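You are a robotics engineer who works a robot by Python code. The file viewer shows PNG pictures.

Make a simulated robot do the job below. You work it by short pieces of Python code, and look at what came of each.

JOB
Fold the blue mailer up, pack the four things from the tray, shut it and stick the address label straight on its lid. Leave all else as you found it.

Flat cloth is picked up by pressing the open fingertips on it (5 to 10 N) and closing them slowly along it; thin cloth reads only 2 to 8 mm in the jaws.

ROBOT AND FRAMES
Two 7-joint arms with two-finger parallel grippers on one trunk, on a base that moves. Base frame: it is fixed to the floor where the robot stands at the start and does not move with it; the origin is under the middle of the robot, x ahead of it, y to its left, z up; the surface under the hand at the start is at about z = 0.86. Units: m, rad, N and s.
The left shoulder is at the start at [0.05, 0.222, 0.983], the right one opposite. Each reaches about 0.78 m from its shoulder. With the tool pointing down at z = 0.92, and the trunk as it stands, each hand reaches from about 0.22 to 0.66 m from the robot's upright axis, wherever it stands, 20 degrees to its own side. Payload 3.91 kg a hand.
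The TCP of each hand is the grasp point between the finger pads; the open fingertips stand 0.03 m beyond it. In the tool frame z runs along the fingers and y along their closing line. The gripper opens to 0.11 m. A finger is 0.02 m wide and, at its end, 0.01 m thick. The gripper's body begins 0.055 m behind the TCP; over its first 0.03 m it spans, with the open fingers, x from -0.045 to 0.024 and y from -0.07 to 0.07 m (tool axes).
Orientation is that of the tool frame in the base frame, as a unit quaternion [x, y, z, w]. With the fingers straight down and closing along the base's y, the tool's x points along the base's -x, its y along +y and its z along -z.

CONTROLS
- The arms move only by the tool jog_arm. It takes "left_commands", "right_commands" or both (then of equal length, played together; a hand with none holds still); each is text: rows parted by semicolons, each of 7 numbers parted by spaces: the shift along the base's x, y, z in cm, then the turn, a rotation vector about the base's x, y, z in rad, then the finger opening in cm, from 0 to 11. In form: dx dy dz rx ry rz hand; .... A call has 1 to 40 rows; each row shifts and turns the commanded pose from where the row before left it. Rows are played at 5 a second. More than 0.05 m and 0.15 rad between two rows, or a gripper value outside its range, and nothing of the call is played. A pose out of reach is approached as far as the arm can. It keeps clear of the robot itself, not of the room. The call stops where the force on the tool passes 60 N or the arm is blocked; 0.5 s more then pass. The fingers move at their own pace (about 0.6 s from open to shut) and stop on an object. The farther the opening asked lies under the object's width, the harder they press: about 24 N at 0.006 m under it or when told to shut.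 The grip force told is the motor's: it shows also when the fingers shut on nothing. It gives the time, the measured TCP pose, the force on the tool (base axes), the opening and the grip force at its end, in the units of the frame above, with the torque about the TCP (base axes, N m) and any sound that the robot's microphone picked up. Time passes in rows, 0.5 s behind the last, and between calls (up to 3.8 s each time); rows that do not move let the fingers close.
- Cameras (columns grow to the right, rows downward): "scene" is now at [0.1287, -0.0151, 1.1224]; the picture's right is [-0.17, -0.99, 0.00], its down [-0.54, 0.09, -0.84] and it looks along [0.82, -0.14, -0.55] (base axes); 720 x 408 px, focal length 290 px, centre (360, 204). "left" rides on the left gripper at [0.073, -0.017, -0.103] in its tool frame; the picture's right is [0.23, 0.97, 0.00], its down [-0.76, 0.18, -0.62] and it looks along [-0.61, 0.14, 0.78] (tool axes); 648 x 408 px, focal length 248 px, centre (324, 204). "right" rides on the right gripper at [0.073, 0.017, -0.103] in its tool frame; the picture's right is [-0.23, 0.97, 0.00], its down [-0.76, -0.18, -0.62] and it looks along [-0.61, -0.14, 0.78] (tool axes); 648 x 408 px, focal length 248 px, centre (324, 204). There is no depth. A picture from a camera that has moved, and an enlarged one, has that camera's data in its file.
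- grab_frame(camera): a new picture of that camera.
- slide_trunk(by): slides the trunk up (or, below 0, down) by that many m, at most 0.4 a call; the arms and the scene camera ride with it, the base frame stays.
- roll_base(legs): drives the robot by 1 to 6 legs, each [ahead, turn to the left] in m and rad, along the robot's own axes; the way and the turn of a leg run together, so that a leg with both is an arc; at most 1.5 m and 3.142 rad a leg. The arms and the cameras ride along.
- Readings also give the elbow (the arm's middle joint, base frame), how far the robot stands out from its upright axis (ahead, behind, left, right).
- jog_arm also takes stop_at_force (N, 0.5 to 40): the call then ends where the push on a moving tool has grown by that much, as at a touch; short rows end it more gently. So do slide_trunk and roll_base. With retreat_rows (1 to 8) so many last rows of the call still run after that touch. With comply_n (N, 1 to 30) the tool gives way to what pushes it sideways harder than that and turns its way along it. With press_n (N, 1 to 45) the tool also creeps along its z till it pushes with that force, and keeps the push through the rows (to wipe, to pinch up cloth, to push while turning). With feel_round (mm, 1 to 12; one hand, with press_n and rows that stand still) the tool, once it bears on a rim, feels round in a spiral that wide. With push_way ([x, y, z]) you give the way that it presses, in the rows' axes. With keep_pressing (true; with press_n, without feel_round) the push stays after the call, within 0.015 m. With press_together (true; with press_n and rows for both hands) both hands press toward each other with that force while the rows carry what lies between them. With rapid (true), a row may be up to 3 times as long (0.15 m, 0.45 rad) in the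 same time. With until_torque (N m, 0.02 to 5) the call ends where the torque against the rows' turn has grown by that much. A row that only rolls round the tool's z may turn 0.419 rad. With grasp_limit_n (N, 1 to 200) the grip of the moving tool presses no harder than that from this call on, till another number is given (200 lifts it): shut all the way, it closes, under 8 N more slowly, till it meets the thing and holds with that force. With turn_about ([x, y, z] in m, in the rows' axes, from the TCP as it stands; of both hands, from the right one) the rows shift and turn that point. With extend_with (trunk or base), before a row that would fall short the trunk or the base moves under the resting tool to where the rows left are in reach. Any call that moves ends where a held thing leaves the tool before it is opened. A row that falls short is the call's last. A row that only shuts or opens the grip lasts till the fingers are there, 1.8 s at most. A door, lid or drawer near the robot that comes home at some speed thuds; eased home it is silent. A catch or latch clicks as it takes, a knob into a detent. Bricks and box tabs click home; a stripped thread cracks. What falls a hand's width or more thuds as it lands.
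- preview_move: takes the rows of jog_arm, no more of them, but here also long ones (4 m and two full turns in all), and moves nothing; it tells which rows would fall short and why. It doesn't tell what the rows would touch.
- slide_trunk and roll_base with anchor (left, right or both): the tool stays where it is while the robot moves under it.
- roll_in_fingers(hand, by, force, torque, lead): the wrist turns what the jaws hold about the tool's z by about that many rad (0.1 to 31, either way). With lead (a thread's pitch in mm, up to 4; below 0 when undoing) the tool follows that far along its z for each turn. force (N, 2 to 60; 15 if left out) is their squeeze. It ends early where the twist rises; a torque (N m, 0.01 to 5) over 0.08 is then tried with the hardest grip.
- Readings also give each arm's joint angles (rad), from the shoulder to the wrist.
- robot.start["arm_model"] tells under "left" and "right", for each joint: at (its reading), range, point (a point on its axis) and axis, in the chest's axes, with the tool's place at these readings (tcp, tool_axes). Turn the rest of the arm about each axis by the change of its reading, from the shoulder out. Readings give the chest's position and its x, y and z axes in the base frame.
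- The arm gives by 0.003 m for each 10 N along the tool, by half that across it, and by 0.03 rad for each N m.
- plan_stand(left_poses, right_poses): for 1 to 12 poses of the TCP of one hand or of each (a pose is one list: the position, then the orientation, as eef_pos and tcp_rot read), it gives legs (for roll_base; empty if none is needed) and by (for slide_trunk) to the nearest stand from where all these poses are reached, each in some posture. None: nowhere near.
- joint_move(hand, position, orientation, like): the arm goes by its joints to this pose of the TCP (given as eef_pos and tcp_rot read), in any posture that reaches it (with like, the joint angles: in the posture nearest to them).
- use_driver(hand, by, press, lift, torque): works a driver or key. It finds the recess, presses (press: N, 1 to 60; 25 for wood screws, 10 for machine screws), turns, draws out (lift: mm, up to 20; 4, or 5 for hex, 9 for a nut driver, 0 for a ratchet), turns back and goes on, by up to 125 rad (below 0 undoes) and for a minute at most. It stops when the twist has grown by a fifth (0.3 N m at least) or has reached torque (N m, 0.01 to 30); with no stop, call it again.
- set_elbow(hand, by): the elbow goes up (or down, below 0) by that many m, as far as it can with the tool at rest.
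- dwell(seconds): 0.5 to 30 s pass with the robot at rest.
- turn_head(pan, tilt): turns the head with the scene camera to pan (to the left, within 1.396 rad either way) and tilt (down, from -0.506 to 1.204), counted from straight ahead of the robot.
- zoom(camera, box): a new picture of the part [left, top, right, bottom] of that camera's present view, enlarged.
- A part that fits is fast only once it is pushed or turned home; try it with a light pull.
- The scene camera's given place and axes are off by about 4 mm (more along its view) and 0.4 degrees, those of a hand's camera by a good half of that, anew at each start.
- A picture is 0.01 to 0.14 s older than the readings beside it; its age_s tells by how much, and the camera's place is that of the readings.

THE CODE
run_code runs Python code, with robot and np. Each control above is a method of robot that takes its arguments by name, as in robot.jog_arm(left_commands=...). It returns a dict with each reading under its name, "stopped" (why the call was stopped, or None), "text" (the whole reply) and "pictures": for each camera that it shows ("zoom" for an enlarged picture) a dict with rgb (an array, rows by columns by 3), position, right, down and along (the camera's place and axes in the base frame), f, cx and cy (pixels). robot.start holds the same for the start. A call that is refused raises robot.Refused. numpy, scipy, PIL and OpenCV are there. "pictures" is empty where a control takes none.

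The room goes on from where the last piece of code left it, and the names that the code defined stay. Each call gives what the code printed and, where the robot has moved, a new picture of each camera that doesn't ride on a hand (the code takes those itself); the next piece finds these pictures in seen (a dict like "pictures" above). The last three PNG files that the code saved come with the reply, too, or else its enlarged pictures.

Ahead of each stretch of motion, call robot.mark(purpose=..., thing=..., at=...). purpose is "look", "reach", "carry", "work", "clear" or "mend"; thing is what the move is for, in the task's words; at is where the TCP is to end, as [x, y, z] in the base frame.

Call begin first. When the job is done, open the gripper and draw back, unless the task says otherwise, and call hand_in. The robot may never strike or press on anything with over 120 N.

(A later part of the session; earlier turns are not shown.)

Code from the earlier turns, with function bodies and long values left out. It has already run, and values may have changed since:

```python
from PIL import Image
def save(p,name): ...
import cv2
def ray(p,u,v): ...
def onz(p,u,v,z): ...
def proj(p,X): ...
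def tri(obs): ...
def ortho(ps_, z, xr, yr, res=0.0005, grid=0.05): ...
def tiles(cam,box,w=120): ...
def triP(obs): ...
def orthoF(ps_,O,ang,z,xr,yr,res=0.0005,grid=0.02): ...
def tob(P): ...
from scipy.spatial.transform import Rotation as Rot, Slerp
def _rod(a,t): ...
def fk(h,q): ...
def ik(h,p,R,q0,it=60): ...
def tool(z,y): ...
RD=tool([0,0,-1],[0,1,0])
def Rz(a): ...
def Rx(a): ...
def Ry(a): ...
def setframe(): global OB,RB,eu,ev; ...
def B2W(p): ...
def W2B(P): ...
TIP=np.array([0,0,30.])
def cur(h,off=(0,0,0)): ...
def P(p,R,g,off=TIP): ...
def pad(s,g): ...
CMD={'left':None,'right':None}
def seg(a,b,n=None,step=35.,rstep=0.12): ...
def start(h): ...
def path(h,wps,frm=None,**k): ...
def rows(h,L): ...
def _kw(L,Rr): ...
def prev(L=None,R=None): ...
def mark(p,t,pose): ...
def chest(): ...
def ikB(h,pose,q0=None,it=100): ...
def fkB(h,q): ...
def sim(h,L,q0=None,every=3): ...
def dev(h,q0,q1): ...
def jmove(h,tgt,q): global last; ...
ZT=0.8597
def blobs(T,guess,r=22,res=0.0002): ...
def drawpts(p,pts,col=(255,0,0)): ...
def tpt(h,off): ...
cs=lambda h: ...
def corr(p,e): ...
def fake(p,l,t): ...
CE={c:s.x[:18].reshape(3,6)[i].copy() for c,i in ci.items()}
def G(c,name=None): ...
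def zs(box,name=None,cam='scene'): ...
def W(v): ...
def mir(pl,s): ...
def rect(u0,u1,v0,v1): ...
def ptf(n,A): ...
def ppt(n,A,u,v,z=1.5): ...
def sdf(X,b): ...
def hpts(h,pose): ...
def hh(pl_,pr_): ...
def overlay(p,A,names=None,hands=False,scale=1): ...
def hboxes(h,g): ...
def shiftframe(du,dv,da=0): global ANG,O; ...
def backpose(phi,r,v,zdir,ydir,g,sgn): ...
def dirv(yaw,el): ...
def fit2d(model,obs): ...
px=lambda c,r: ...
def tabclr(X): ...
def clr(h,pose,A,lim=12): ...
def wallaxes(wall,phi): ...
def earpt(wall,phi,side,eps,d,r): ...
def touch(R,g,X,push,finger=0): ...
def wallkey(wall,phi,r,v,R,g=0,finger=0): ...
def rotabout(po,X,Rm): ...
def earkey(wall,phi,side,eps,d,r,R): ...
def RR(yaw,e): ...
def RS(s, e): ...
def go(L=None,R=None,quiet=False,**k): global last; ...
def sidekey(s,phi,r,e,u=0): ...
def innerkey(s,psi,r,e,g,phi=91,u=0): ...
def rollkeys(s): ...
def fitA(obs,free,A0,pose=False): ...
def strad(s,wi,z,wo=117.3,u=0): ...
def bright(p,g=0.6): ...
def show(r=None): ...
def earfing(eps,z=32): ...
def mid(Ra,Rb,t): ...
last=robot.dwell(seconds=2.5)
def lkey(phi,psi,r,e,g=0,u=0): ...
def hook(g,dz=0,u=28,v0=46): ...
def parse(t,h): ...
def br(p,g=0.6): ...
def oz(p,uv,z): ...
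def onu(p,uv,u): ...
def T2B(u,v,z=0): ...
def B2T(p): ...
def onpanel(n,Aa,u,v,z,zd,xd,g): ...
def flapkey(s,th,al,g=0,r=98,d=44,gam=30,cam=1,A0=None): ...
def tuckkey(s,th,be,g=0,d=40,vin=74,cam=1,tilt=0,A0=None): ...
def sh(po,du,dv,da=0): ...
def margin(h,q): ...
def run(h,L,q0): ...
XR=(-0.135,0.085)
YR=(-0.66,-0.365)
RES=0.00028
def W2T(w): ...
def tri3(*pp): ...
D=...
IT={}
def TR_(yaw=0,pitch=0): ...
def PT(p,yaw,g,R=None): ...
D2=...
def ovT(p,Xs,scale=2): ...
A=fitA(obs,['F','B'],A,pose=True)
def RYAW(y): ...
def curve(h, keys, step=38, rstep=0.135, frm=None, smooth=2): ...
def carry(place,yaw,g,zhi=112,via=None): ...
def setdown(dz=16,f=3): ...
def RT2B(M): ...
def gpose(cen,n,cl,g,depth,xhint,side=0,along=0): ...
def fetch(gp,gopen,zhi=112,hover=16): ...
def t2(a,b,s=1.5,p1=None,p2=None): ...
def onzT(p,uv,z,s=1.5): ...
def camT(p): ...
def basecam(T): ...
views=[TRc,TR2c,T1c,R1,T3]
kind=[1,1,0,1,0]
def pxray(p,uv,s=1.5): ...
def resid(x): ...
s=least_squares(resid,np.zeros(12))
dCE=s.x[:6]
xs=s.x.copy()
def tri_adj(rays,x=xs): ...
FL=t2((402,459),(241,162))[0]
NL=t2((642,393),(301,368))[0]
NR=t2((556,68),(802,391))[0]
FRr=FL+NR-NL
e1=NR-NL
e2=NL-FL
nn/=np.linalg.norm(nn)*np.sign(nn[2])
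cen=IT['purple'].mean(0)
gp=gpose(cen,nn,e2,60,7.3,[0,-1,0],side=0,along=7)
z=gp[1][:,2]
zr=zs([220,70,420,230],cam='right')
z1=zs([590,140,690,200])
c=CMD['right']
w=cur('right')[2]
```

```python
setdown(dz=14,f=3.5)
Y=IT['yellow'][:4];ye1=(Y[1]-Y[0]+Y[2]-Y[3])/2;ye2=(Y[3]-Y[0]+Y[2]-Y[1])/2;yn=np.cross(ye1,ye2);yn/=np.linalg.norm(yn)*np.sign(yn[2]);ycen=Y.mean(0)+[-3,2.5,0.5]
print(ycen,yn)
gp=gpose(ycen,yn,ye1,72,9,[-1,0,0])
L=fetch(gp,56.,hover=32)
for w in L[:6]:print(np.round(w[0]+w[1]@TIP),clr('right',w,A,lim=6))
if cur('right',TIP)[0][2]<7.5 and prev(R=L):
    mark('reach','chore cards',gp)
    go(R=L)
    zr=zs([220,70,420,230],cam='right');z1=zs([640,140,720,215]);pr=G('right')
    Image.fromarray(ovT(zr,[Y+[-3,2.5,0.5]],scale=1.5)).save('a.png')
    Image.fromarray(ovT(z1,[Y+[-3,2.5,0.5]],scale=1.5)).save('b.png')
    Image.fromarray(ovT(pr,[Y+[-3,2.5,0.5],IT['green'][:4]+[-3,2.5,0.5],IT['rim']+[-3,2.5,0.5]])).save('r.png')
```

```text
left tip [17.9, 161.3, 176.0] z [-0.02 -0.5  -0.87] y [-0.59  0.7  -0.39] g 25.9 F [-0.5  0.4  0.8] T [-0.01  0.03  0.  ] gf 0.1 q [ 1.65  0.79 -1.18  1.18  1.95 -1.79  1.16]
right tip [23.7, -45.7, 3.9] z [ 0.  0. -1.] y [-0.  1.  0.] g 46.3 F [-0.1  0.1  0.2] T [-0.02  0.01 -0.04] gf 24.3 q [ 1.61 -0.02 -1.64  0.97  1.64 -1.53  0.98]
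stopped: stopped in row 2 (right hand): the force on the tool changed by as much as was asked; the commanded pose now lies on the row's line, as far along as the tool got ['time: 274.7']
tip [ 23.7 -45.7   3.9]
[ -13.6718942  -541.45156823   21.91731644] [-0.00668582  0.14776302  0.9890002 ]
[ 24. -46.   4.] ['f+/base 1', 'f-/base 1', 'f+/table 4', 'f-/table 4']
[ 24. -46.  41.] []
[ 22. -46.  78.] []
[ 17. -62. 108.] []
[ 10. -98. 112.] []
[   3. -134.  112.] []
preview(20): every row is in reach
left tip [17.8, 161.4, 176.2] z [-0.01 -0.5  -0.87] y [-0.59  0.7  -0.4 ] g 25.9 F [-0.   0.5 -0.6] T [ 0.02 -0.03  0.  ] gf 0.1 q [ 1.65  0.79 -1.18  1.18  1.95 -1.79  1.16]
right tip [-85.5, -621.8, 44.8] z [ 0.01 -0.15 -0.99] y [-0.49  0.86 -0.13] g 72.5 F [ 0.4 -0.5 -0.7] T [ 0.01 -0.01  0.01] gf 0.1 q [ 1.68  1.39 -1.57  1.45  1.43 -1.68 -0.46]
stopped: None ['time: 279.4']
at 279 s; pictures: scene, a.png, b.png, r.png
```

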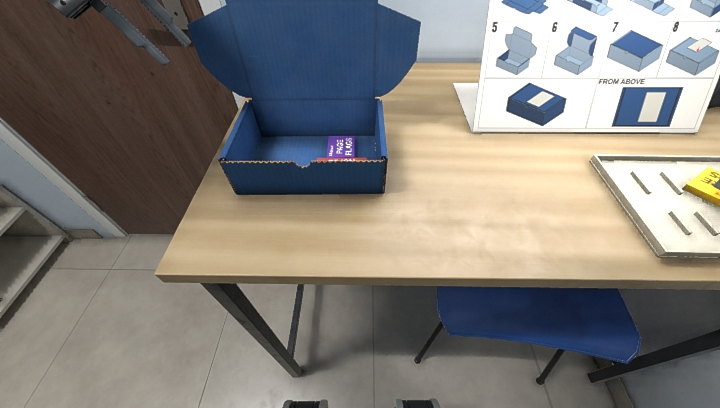

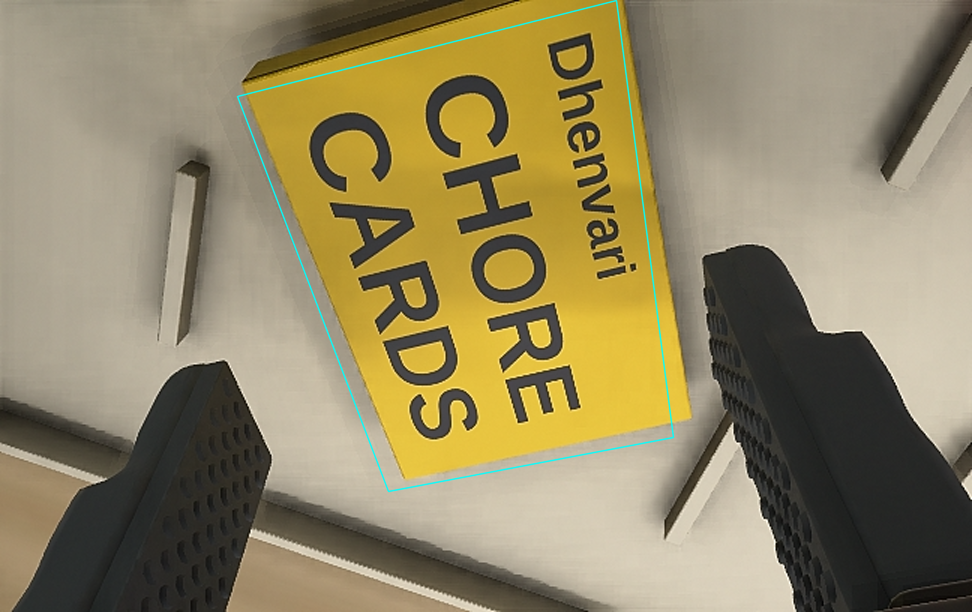

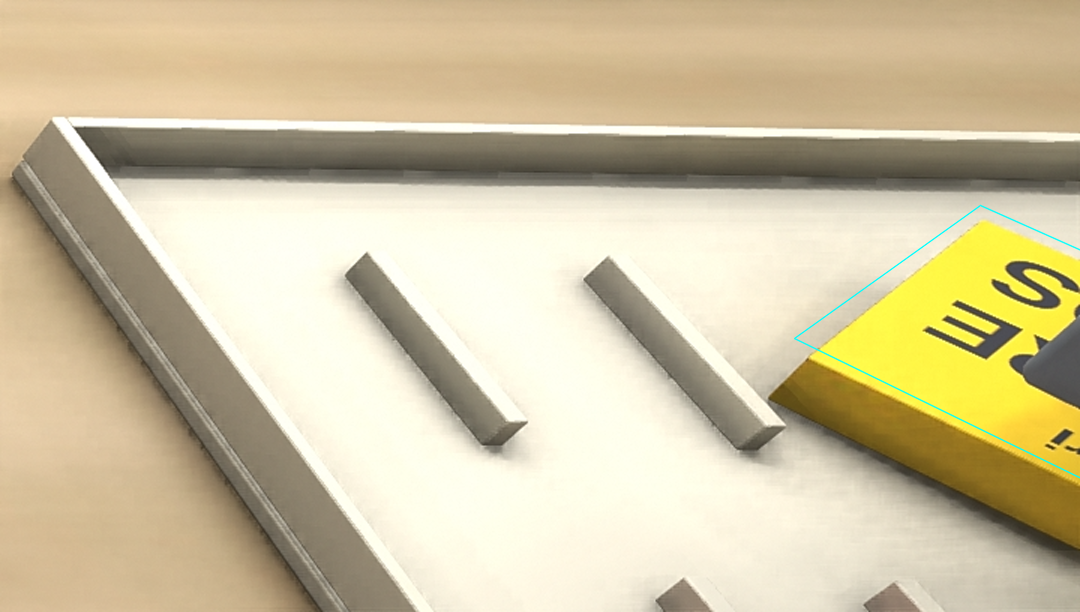

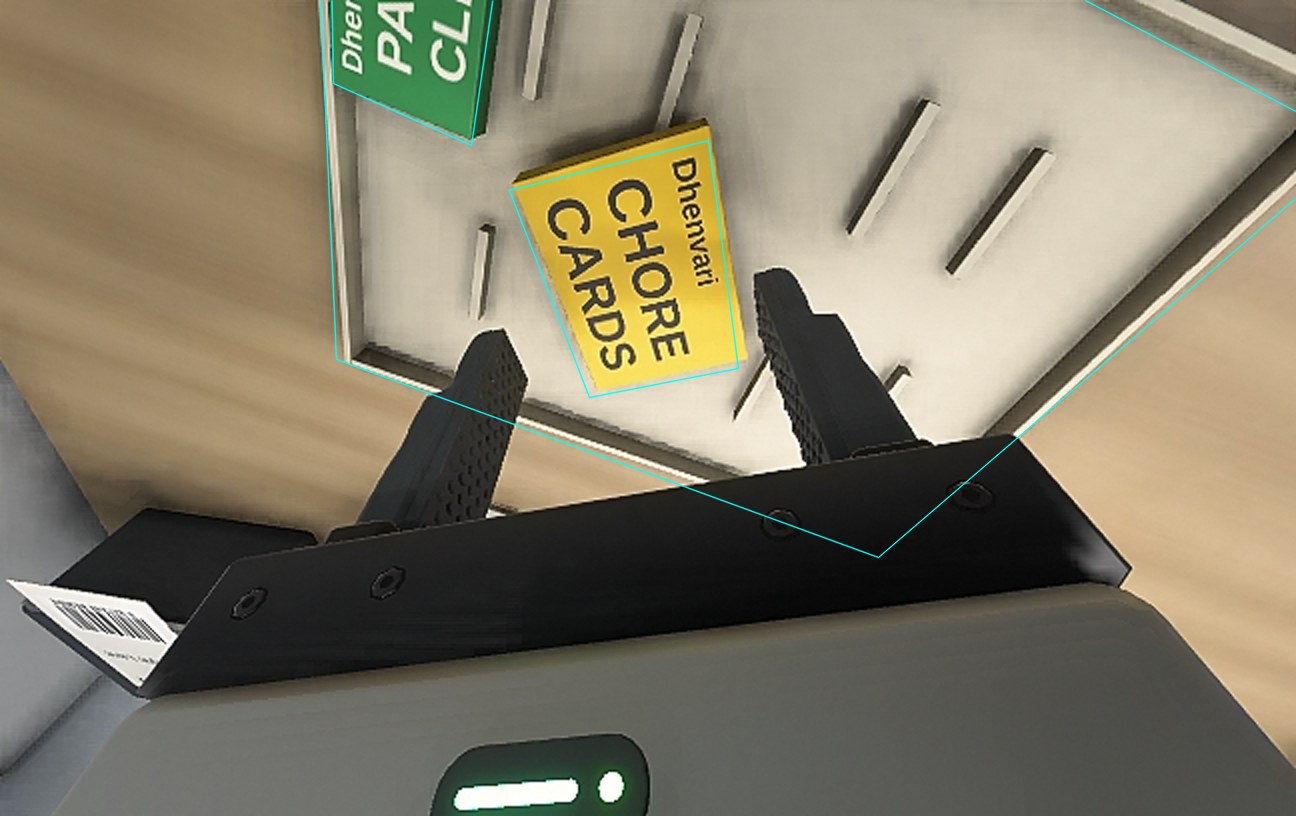

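```python
LB2=zs([0,240,130,360],cam='right');GR1=zs([150,0,290,90],cam='right');GR1b=zs([150,70,290,200],cam='right')
a,ea=t2((691,417),(806,357));b,eb=t2((404,479),(986,219));print(a,ea,b,eb,Y[0],Y[1])
dY=((a-Y[0])+(b-Y[1]))/2;print(dY,onzT(zr,(243,82),Y[2][2]+dY[2])-Y[2])
ycen=Y.mean(0)+dY
gp=gpose(ycen,yn,ye1,70,9,[-1,0,0]);z=gp[1][:,2]
print(np.round(B2T(gp[0]+gp[1]@TIP),1))
go(R=[(gp[0]-z*22,gp[1],70.),(gp[0]-z*12,gp[1],70.)],quiet=True)
go(R=[gp],stop_at_force=4)
print(np.round(B2T(cur('right',TIP)[0]),1))
F=np.linalg.norm(last['right_ft_force'])
zr=zs([220,70,420,230],cam='right')
Image.fromarray(ovT(zr,[Y+dY],scale=1.5)).save('a.png')
save(LB2,'b.png')
```

```text
[   0.8 -496.3   15.1] [0.3 0.3] [  30.5 -544.8   23.4] [0.2 0.2] [   8.9329748  -500.1066255    14.80353395] [  37.64227381 -549.57372473   22.77951243]
[-7.63762431  4.29017511  0.45847681] [-5.36480362  3.13030986  0.43914771]
[ -18.2 -541.    13. ]
left tip [18.0, 161.3, 176.1] z [-0.01 -0.5  -0.87] y [-0.59  0.7  -0.4 ] g 25.9 F [0.1 0.8 0.1] T [-0.01 -0.    0.  ] gf 0.1 q [ 1.65  0.79 -1.18  1.18  1.95 -1.79  1.16]
right tip [-89.1, -625.3, 14.2] z [ 0.01 -0.15 -0.99] y [-0.48  0.87 -0.13] g 70.6 F [ 0.1  1.7 -0.1] T [-0.01  0.04  0.02] gf 0.1 q [ 1.61  1.41 -1.59  1.47  1.42 -1.59 -0.44]
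stopped: None ['time: 281.3']
[ -17.7 -540.5   14.2]
at 281 s; pictures: scene, a.png, b.png
```

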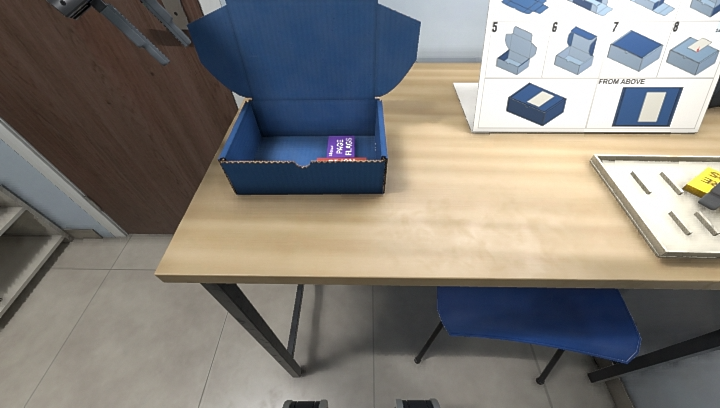

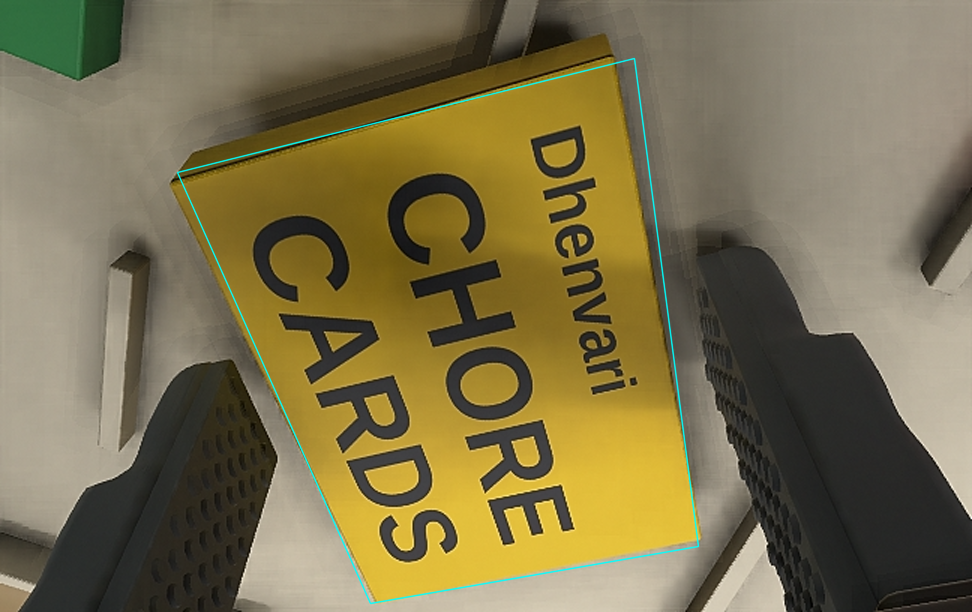

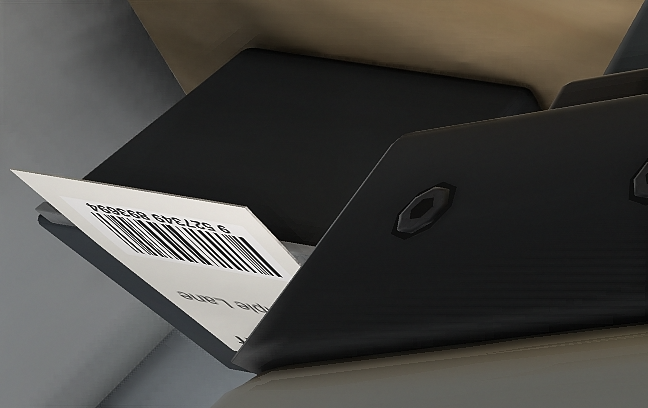

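```python
c=CMD['right'];go(R=[(c[0],c[1],45.)])
w=cur('right')[2]
if 54<w<60 and last['right_finger_force']>15:
    L=carry([25,48,18],0,45.)
    for x in L[-7:]:print(np.round(x[0]+x[1]@TIP),clr('right',x,A,lim=8),hh(cur('left'),x))
    if prev(R=L):
        mark('carry','chore cards',P([25,48,5],RD,45))
        go(R=L)
        pr=G('right');Image.fromarray(overlay(pr,A,scale=2)).save('r.png')
```

```text
left tip [18.0, 161.3, 176.1] z [-0.01 -0.5  -0.87] y [-0.59  0.7  -0.4 ] g 25.9 F [ 0.5 -0.1  0.2] T [-0.04 -0.02  0.  ] gf 0.0 q [ 1.65  0.79 -1.18  1.18  1.95 -1.79  1.16]
right tip [-89.2, -625.4, 14.0] z [ 0.01 -0.15 -0.99] y [-0.48  0.87 -0.13] g 57.6 F [ 0.1  0.  -0. ] T [0.01 0.   0.03] gf 24.1 q [ 1.61  1.41 -1.59  1.47  1.42 -1.59 -0.44]
stopped: None ['time: 281.8']
[  6. -91. 116.] [] (171, 'f-', 'body')
[ 11. -54. 116.] [] (135, 'f-', 'body')
[ 17. -17. 116.] [] (100, 'f-', 'body')
[ 22.  21. 114.] [] (63, 'f-', 'body')
[25. 48. 93.] [] (35, 'f-', 'body')
[25. 48. 55.] [] (35, 'f-', 'body')
[25. 48. 18.] ['xbox/lid 8'] (49, 'f-', 'body')
preview(22): right hand would fall short: row 20 (row 20: joint 2 at its end (1 is at the shoulder); short by 0.025 m and 0.0 rad; no clear posture reaches the last pose from here; it does with the base 0.1 m ahead and 0.0 to the left; it does with the tool turned by [0.14, -0.227, 0.0] rad about the base axes; with extend_with the robot looks for a place from which the rows are in reach)
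at 282 s; pictures: scene
```

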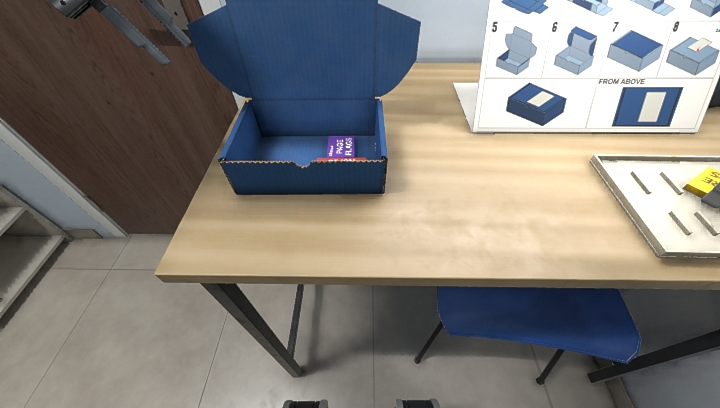

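```python
for p,yw in[([22,28,18],0),([15,28,18],0),([-18,45,18],0),([-40,45,18],0),([-20,60,18],0)]:
    L=carry(p,yw,45.);print(p,end=' ');prev(R=L+[P([p[0],p[1],3],RYAW(yw),45.)])
    q,e=ikB('right',P([p[0],p[1],95],RYAW(yw),45.),[1.63,-0.02,-1.64,0.96,1.66,-1.55,0.98]);print('   ',np.round(q,2),round(e,4))
```

```text
[22, 28, 18] preview(23): every row is in reach
    [ 1.76 -0.38 -1.58  0.43  1.72 -1.7   0.83] 0.0
[15, 28, 18] preview(23): every row is in reach
    [ 1.76 -0.33 -1.57  0.54  1.72 -1.69  0.89] 0.0001
[-18, 45, 18] preview(23): every row is in reach
    [ 1.77 -0.29 -1.56  0.76  1.73 -1.68  1.06] 0.0
[-40, 45, 18] preview(23): every row is in reach
    [ 1.78 -0.23 -1.55  0.92  1.74 -1.67  1.17] 0.0
[-20, 60, 18] preview(23): every row is in reach
    [ 1.77 -0.35 -1.56  0.66  1.73 -1.69  1.04] 0.0001
at 282 s; pictures: scene
```

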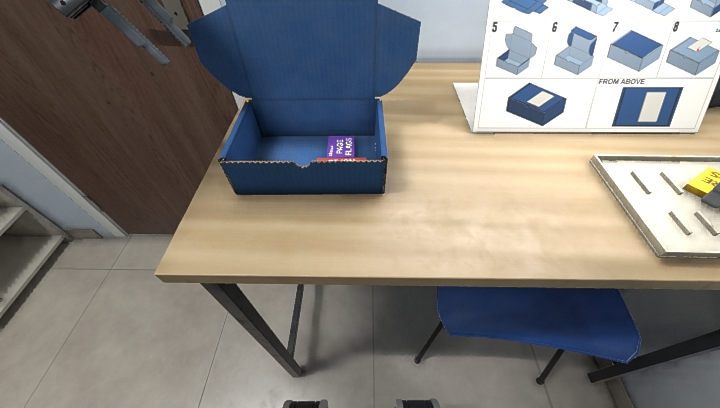

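```python
def carry2(place,yaw,g,zhi=112,lean=8):
    c=CMD['right'];t0=c[0]+c[1]@TIP;R1_=RYAW(yaw);p=np.array(place,float);Rl=Rx(lean*0.6)@Ry(-lean*0.8)@R1_
    k1=P(t0+[0,0,55],c[1],g);k2=P([t0[0]*0.8+p[0]*0.2,t0[1]+70,zhi],mid(c[1],Rl,0.15),g)
    k3=P([p[0]-8,p[1]-70,zhi+4],mid(c[1],Rl,0.95),g);k4=P([p[0],p[1],zhi-12],Rl,g);k5=P([p[0],p[1],55],mid(Rl,R1_,0.6),g);k6=P([p[0],p[1],p[2]],R1_,g)
    return curve('right',[k1,k2,k3,k4,k5,k6])
L=carry2([23,29,19],0,45.)
for x in L[-8:]:print(np.round(x[0]+x[1]@TIP),clr('right',x,A,lim=8),hh(cur('left'),x))
if prev(R=L):
    mark('carry','chore cards',P([23,29,5],RD,45))
    go(R=L)
    pr=G('right');Image.fromarray(overlay(pr,A,scale=2)).save('r.png')
```

```text
[  -4. -159.  114.] [] (244, 'f-', 'body')
[   2. -122.  114.] [] (208, 'f-', 'body')
[  8. -84. 113.] [] (172, 'f-', 'body')
[ 13. -47. 112.] [] (136, 'f-', 'body')
[ 19.  -9. 109.] [] (100, 'f-', 'body')
[22. 24. 93.] [] (66, 'f-', 'body')
[23. 29. 57.] [] (59, 'f-', 'body')
[23. 29. 19.] [] (64, 'f-', 'body')
preview(21): every row is in reach
right off by [ 1.3  0.9 -2.1]
left tip [17.9, 161.5, 176.2] z [-0.01 -0.5  -0.87] y [-0.59  0.7  -0.4 ] g 25.9 F [ 0.3 -1.   0.3] T [-0.01 -0.01 -0.01] gf 0.1 q [ 1.65  0.8  -1.18  1.18  1.95 -1.78  1.16]
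right tip [24.3, 29.9, 16.9] z [ 0. -0. -1.] y [-0.  1. -0.] g 57.6 F [-0.6 -0.  -0.6] T [ 0.01 -0.03  0.01] gf 24.2 q [ 1.6  -0.35 -1.58  0.52  1.6  -1.59  0.87]
stopped: None ['time: 286.5']
at 286 s; pictures: scene, r.png
```

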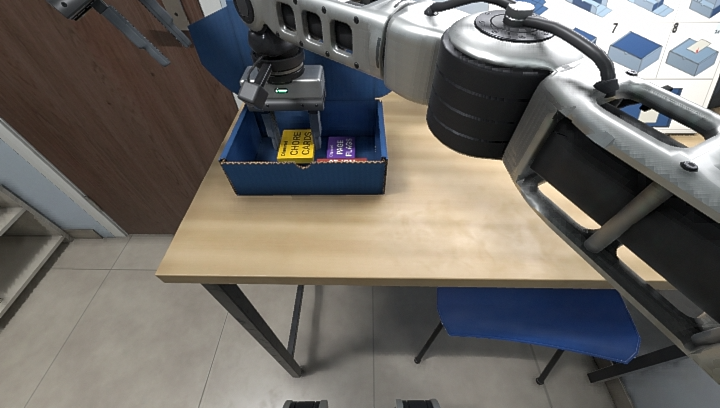

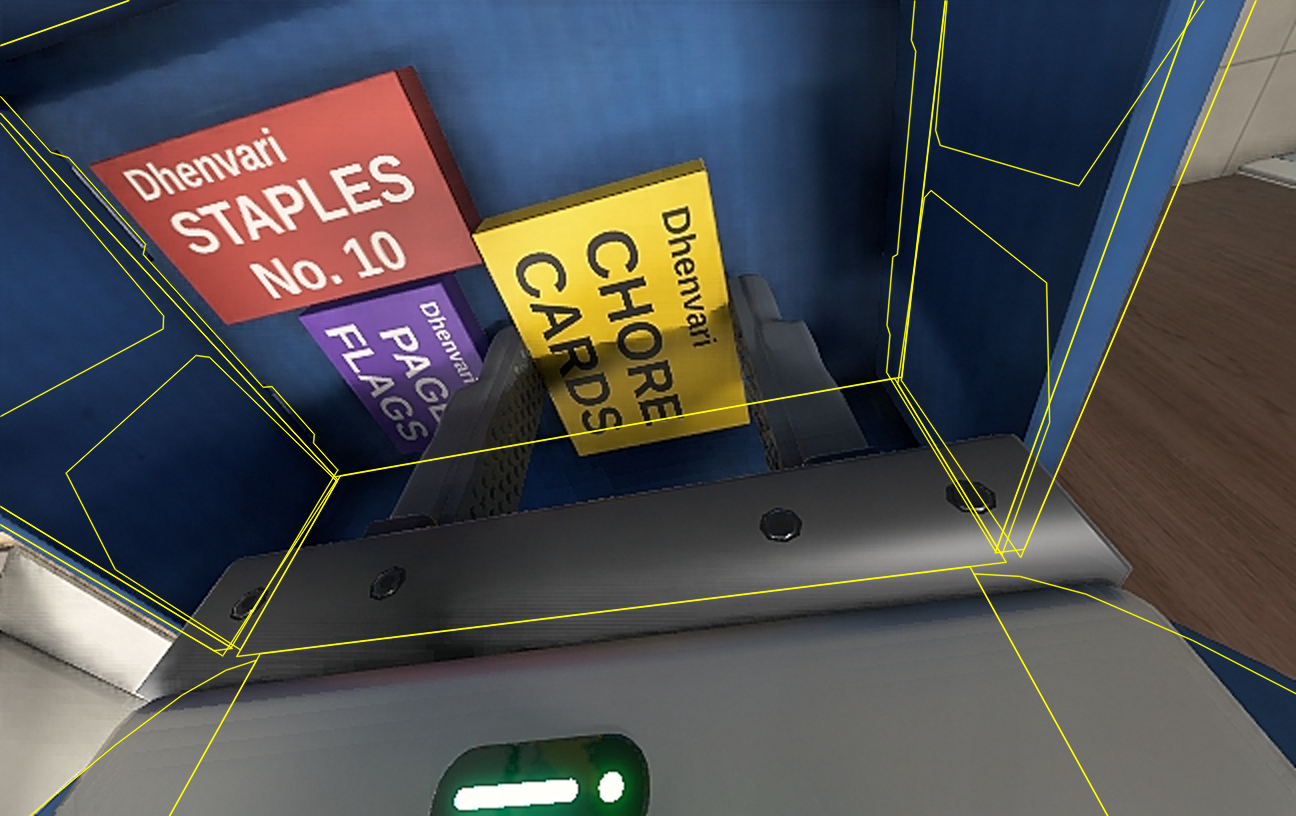

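```python
print('red corner',oz(pr,(234,134),14))
setdown(dz=17,f=3.5)
Gn=IT['green'][:4]+[-4,3,0.3];ge2=(Gn[3]-Gn[0]+Gn[2]-Gn[1])/2
gp=gpose(Gn.mean(0),[0,0,1],ge2,78,8.3,[0,-1,0],side=-3)
print(np.round(gp[1],2))
def fetch2(gp,gopen,zhi=108,hover=16,lean=8):
    c=CMD['right'];t0=c[0]+c[1]@TIP;t1=gp[0]+gp[1]@TIP;z=gp[1][:,2];Rl=Rx(lean*0.6)@Ry(-lean*0.8)@c[1]
    k0=(c[0],c[1],gopen)
    k1=P(t0+[0,0,45],mid(c[1],Rl,0.4),gopen);k2=P([t0[0]-6,t0[1]-8,zhi-8],Rl,gopen);k3=P([t0[0]-25,t0[1]-100,zhi+4],mid(Rl,gp[1],0.15),gopen)
    k4=P(t1-z*95+[0,50,0],mid(c[1],gp[1],0.95),gp[2]);k5=(gp[0]-z*60,gp[1],gp[2]);k6=(gp[0]-z*hover,gp[1],gp[2])
    return [k0]+curve('right',[k1,k2,k3,k4,k5,k6],frm=k0)
L=fetch2(gp,66.,hover=30)
for w in L[:8]:print(np.round(w[0]+w[1]@TIP),clr('right',w,A,lim=8))
if cur('right',TIP)[0][2]<9 and prev(R=L):
    mark('reach','paper clips',gp)
    go(R=L)
    zr=zs([210,60,430,240],cam='right');pr=G('right')
    Image.fromarray(ovT(zr,[Gn,IT['rim']+[-4,3,0.3]],scale=1.5)).save('a.png')
    Image.fromarray(ovT(pr,[Gn,IT['rim']+[-4,3,0.3]])).save('r.png')
    save(GR1,'b.png')
```

```text
red corner [ -3.1 -12.4  14. ]
left tip [18.0, 161.4, 176.0] z [-0.01 -0.5  -0.87] y [-0.59  0.7  -0.4 ] g 25.9 F [ 0.5 -0.3 -0.6] T [-0.03 -0.05  0.02] gf 0.1 q [ 1.65  0.8  -1.18  1.18  1.95 -1.78  1.16]
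right tip [24.8, 29.4, 5.9] z [ 0.  0. -1.] y [-0.  1.  0.] g 57.5 F [ 0.6  0.5 -0.2] T [-0.04 -0.03 -0.01] gf 24.0 q [ 1.57 -0.35 -1.58  0.52  1.58 -1.57  0.87]
stopped: stopped in row 2 (right hand): the force on the tool changed by as much as was asked; the commanded pose now lies on the row's line, as far along as the tool got ['time: 287.9']
tip [24.8 29.4  5.9]
[[-0.09 -1.    0.  ]
 [-1.    0.09  0.  ]
 [ 0.    0.   -1.  ]]
[25. 29.  6.] ['f+/base 3', 'f-/base 3', 'xbox/lid 7', 'f+/table 6', 'f-/table 6']
[24. 29. 43.] []
[21. 25. 80.] []
[ 14.  -3. 102.] []
[  6. -40. 108.] []
[ -2. -76. 109.] []
[ -11. -113.  109.] []
[ -20. -150.  109.] []
preview(24): every row is in reach
right off by [-2.7 -0.8 -1. ]
left tip [18.0, 161.3, 176.3] z [-0.01 -0.5  -0.86] y [-0.59  0.7  -0.4 ] g 25.9 F [ 0.  -0.1 -0.4] T [-0.04  0.02  0.05] gf 0.0 q [ 1.64  0.8  -1.18  1.18  1.95 -1.78  1.15]
right tip [-145.3, -705.8, 35.7] z [-0. -0. -1.] y [-1.   0.1  0. ] g 78.4 F [ 0.5  0.6 -0.3] T [-0.   -0.03  0.01] gf 0.0 q [ 1.43  1.51 -1.31  1.19  1.52 -1.68 -1.79]
stopped: None ['time: 293.2']
at 293 s; pictures: scene, a.png, r.png, b.png
```

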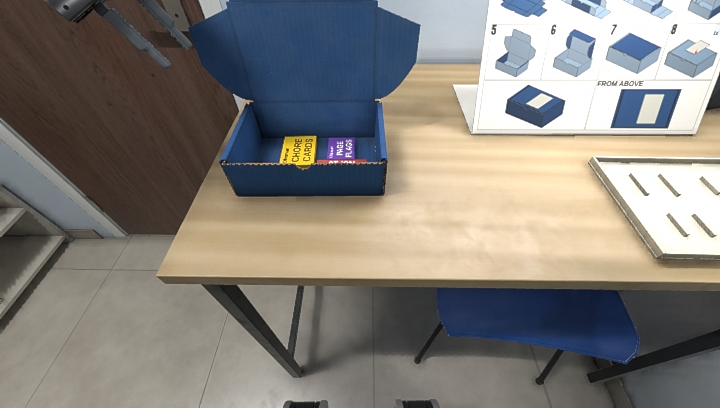

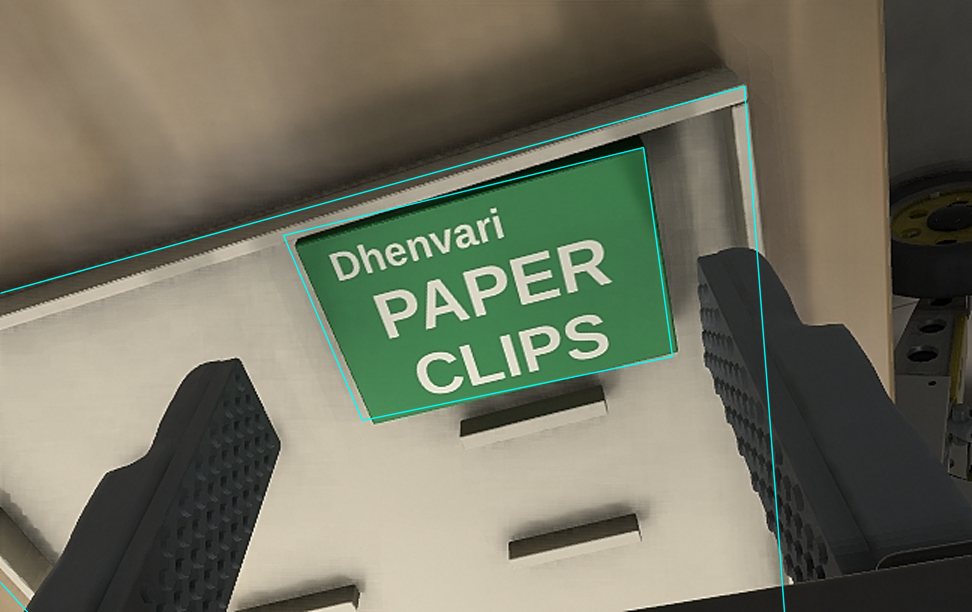

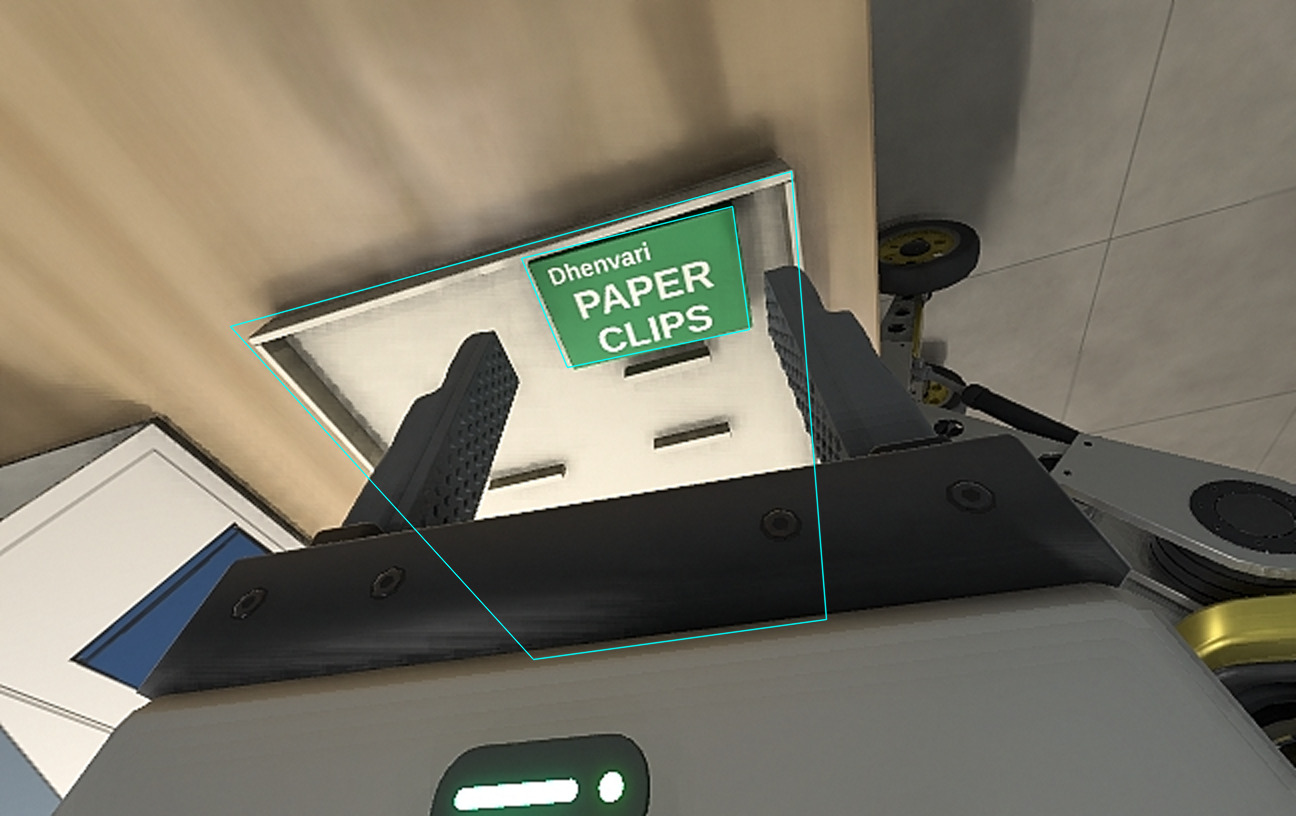

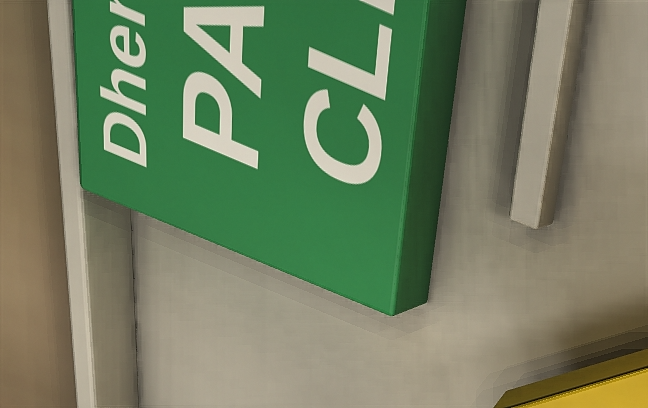

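```python
for a,b in[((373,423),(396,316)),((298,245),(81,188))]:
    X,e=tri([(zr,a[0]/1.5,a[1]/1.5),(GR1,b[0],b[1])]);print(np.round(W2T(X),1),e*1000)
po=cur('right');gg=po[2]
def intool(uv,z): return np.round(po[1].T@(W2B(onz(zr,uv[0]/1.5,uv[1]/1.5,ZT+z/1000))-po[0]),1)
for nm,uv in dict(NR=(645,150),NL=(679,352),FL=(373,423),FR=(298,245),rimin1=(731,106),rimin2=(747,245)).items():print(nm,intool(uv,15.),onzT(zr,uv,15.))
zt=cur('right',TIP)[0][2]
print('tips',intool((698,258),zt),intool((238,358),zt),gg/2)
```

```text
[ -40.5 -602.    17.1] [0.7 0.7]
[ -42.8 -642.7   17.9] [1.3 1.3]
NR [19.8 33.4 50.8] [-107.8 -638.6   15. ]
NL [-21.4  35.3  50.7] [-106.2 -597.4   15. ]
FL [-23.7 -30.5  50.6] [ -40.4 -600.8   15. ]
FR [ 17.4 -31.3  50.7] [ -43.2 -641.9   15. ]
rimin1 [23.6 48.3 50.8] [-123.  -641.2   15. ]
rimin2 [-1.6 49.8 50.8] [-122.3 -615.9   15. ]
tips [ 7.9 37.7 30.1] [  7.8 -42.3  30. ] 39.199999999999996
at 293 s; pictures: none, as the robot has not moved
```

```python
zq=zs([220,70,420,230],cam='right')
def tipy(p,uv,s=1.5):
    d=np.array(p['along'])+np.array(p['right'])*(uv[0]/s-p['cx'])/p['f']+np.array(p['down'])*(uv[1]/s-p['cy'])/p['f']
    o=po[1].T@(W2B(p['position'])-po[0]);d=po[1].T@RB.T@d;return np.round(o+d*(30-o[2])/d[2],1)
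print('g57.7',tipy(zq,(653,267)),tipy(zq,(271,352)),'g72.5',tipy(zq,(703,258)),tipy(zq,(226,361)),'g60.3',tipy(zq,(662,264)),tipy(zq,(262,354)))
za=zs([360,120,420,170],cam='right');zb=zs([220,150,280,200],cam='right')
def ovtips(p):
    im=br(p).copy()
    for sg in(1,-1):
        X=[B2W(po[0]+po[1]@np.array(q)) for q in[(9.5,sg*gg/2,0),(9.5,sg*gg/2,30),(9.5,sg*(gg/2+9.3),30),(9.5,sg*gg/2,30),(-9.5,sg*gg/2,30),(-9.5,sg*gg/2,0)]]
        uv=[tuple(int(v) for v in proj(p,x)[0]) for x in X]
        for i in range(5):cv2.line(im,uv[i],uv[i+1],(255,255,0),1,cv2.LINE_AA)
    return im
Image.fromarray(np.hstack([ovtips(zb),ovtips(za)])).save('a.png')
```

```text
g57.7 [ 8.  27.4 30. ] [  7.6 -31.8  30. ] g72.5 [ 7.8 34.6 30. ] [  7.7 -39.2  30. ] g60.3 [ 8.2 28.7 30. ] [  7.6 -33.3  30. ]
at 293 s; pictures: a.png
```

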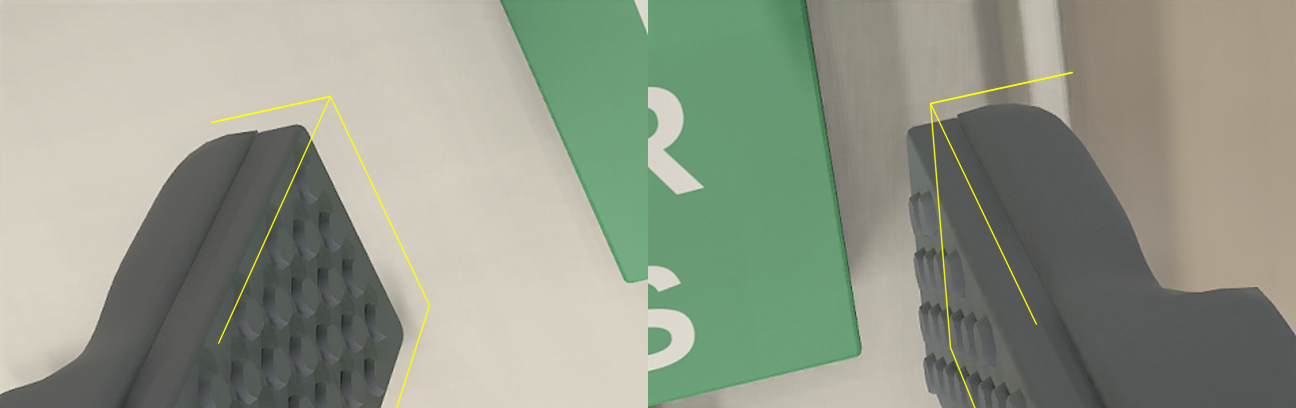

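```python
raw=robot.grab_frame(camera='right');rp=raw['pictures']['right']
print(raw['text'][:600])
print(po[1].T@(W2B(rp['position'])-po[0]),po[1].T@RB.T@np.array(rp['along']),po[1].T@RB.T@np.array(rp['right']))
s0=robot.start['pictures']['right'];R0_=Rot.from_quat(robot.start['right_tcp_rot']).as_matrix()
print(R0_.T@(np.array(s0['position'])-np.array(robot.start['right_eef_pos']))*1000,R0_.T@np.array(s0['along']),R0_.T@np.array(s0['right']))
print([k for k in raw.keys()])
```

```text
taken
[  72.70158595   15.79978063 -103.76351157] [-0.60593281 -0.14164517  0.7827507 ] [-2.27704028e-01  9.73756830e-01 -3.93169879e-05]
[  74.83044414   15.04413911 -103.13044414] [-0.60658382 -0.14052243  0.78248382] [-2.26852544e-01  9.73955905e-01 -8.47455905e-04]
['stopped', 'text', 'taken', 'pictures']
at 293 s; pictures: none, as the robot has not moved
```

```python
c=CMD['right'];c=(c[0],c[1],78.)
print(np.round(c[0]+c[1]@TIP,1))
go(R=[(c[0]-[0,0,13],c[1],78.)],quiet=True);CMD['right']=(c[0]-[0,0,13],c[1],78.)
go(R=seg(CMD['right'],(c[0]-[0,0,29.5],c[1],78.),n=2),stop_at_force=4)
zr=zs([210,60,430,240],cam='right');save(zr,'a.png')
```

```text
[-145.2 -705.8   35.7]
left tip [18.0, 161.3, 176.1] z [-0.01 -0.5  -0.87] y [-0.59  0.7  -0.39] g 25.9 F [ 0.3  0.6 -0.4] T [-0.    0.01  0.01] gf 0.1 q [ 1.64  0.8  -1.18  1.18  1.95 -1.78  1.15]
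right tip [-144.8, -705.2, 8.0] z [ 0. -0. -1.] y [-1.   0.1 -0. ] g 78.4 F [ 0.  -0.2 -0.4] T [ 0.   -0.02  0.  ] gf 0.0 q [ 1.37  1.52 -1.35  1.19  1.55 -1.58 -1.79]
stopped: None ['time: 295.0']
at 295 s; pictures: scene, a.png
```

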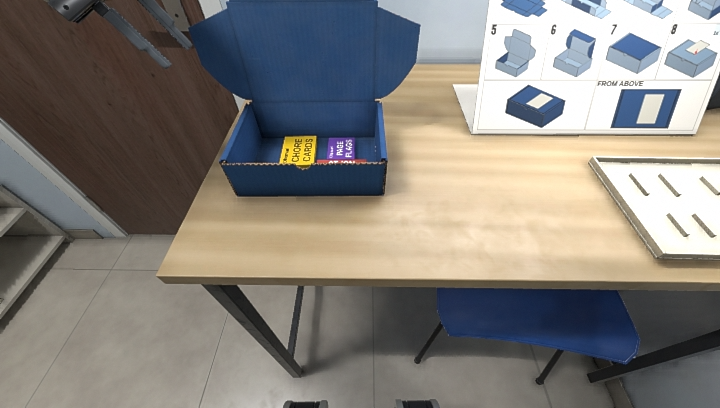

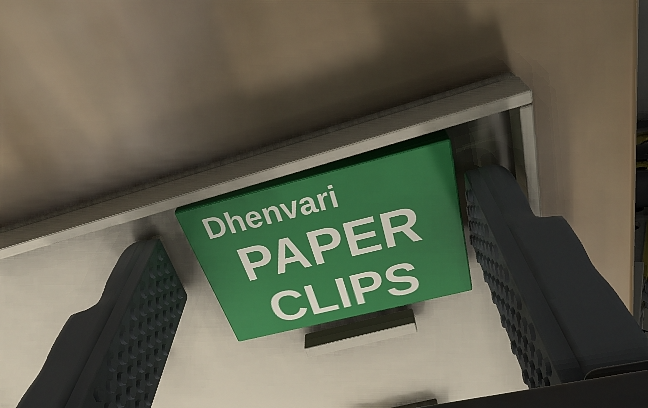

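```python
c=CMD['right'];go(R=[(c[0]+c[1][:,1]*2.5-[0,0,0.7],c[1],54.)])
w=cur('right')[2]
if 62<w<69 and last['right_finger_force']>15:
    L=carry2([-41.5,47,20],0,54.,lean=3)
    for x in L[-7:]:print(np.round(x[0]+x[1]@TIP),clr('right',x,A,lim=10),hh(cur('left'),x))
    if prev(R=L):
        mark('carry','paper clips',P([-41.5,47,6],RD,54))
        go(R=L)
        pr=G('right');Image.fromarray(overlay(pr,A,scale=2)).save('r.png')
```

```text
right off by [1.6 0.6 2.1]
left tip [18.1, 161.5, 176.0] z [-0.01 -0.5  -0.87] y [-0.59  0.7  -0.4 ] g 25.9 F [0.  1.2 0.8] T [-0.03 -0.01  0.01] gf 0.1 q [ 1.64  0.8  -1.18  1.18  1.95 -1.78  1.15]
right tip [-146.2, -705.0, 7.6] z [ 0. -0. -1.] y [-1.   0.1 -0. ] g 65.3 F [ 0.4 -0.1  1.8] T [ 0.05 -0.04  0.  ] gf 24.1 q [ 1.36  1.52 -1.35  1.21  1.56 -1.58 -1.78]
stopped: None ['time: 295.7']
[ -59. -101.  114.] [] (199, 'f-', 'body')
[-55. -64. 113.] [] (163, 'f-', 'body')
[-50. -28. 112.] [] (127, 'f-', 'body')
[-46.   9. 109.] [] (93, 'f-', 'body')
[-42.  42.  93.] [] (64, 'f-', 'body')
[-41.  47.  57.] [] (59, 'f-', 'body')
[-42.  47.  20.] [] (58, 'f-', 'wrist')
preview(24): every row is in reach
left tip [17.9, 161.3, 175.7] z [-0.01 -0.5  -0.87] y [-0.59  0.7  -0.39] g 25.9 F [ 0.8 -0.1  0.9] T [0.   0.   0.02] gf 0.0 q [ 1.63  0.8  -1.19  1.19  1.95 -1.77  1.15]
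right tip [-40.9, 46.7, 18.7] z [ 0.  0. -1.] y [0. 1. 0.] g 65.3 F [ 0.9  0.3 -0.3] T [ 0.03 -0.01 -0.03] gf 23.9 q [ 1.56 -0.22 -1.53  0.98  1.54 -1.6   1.2 ]
stopped: None ['time: 301.0']
at 301 s; pictures: scene, r.png
```

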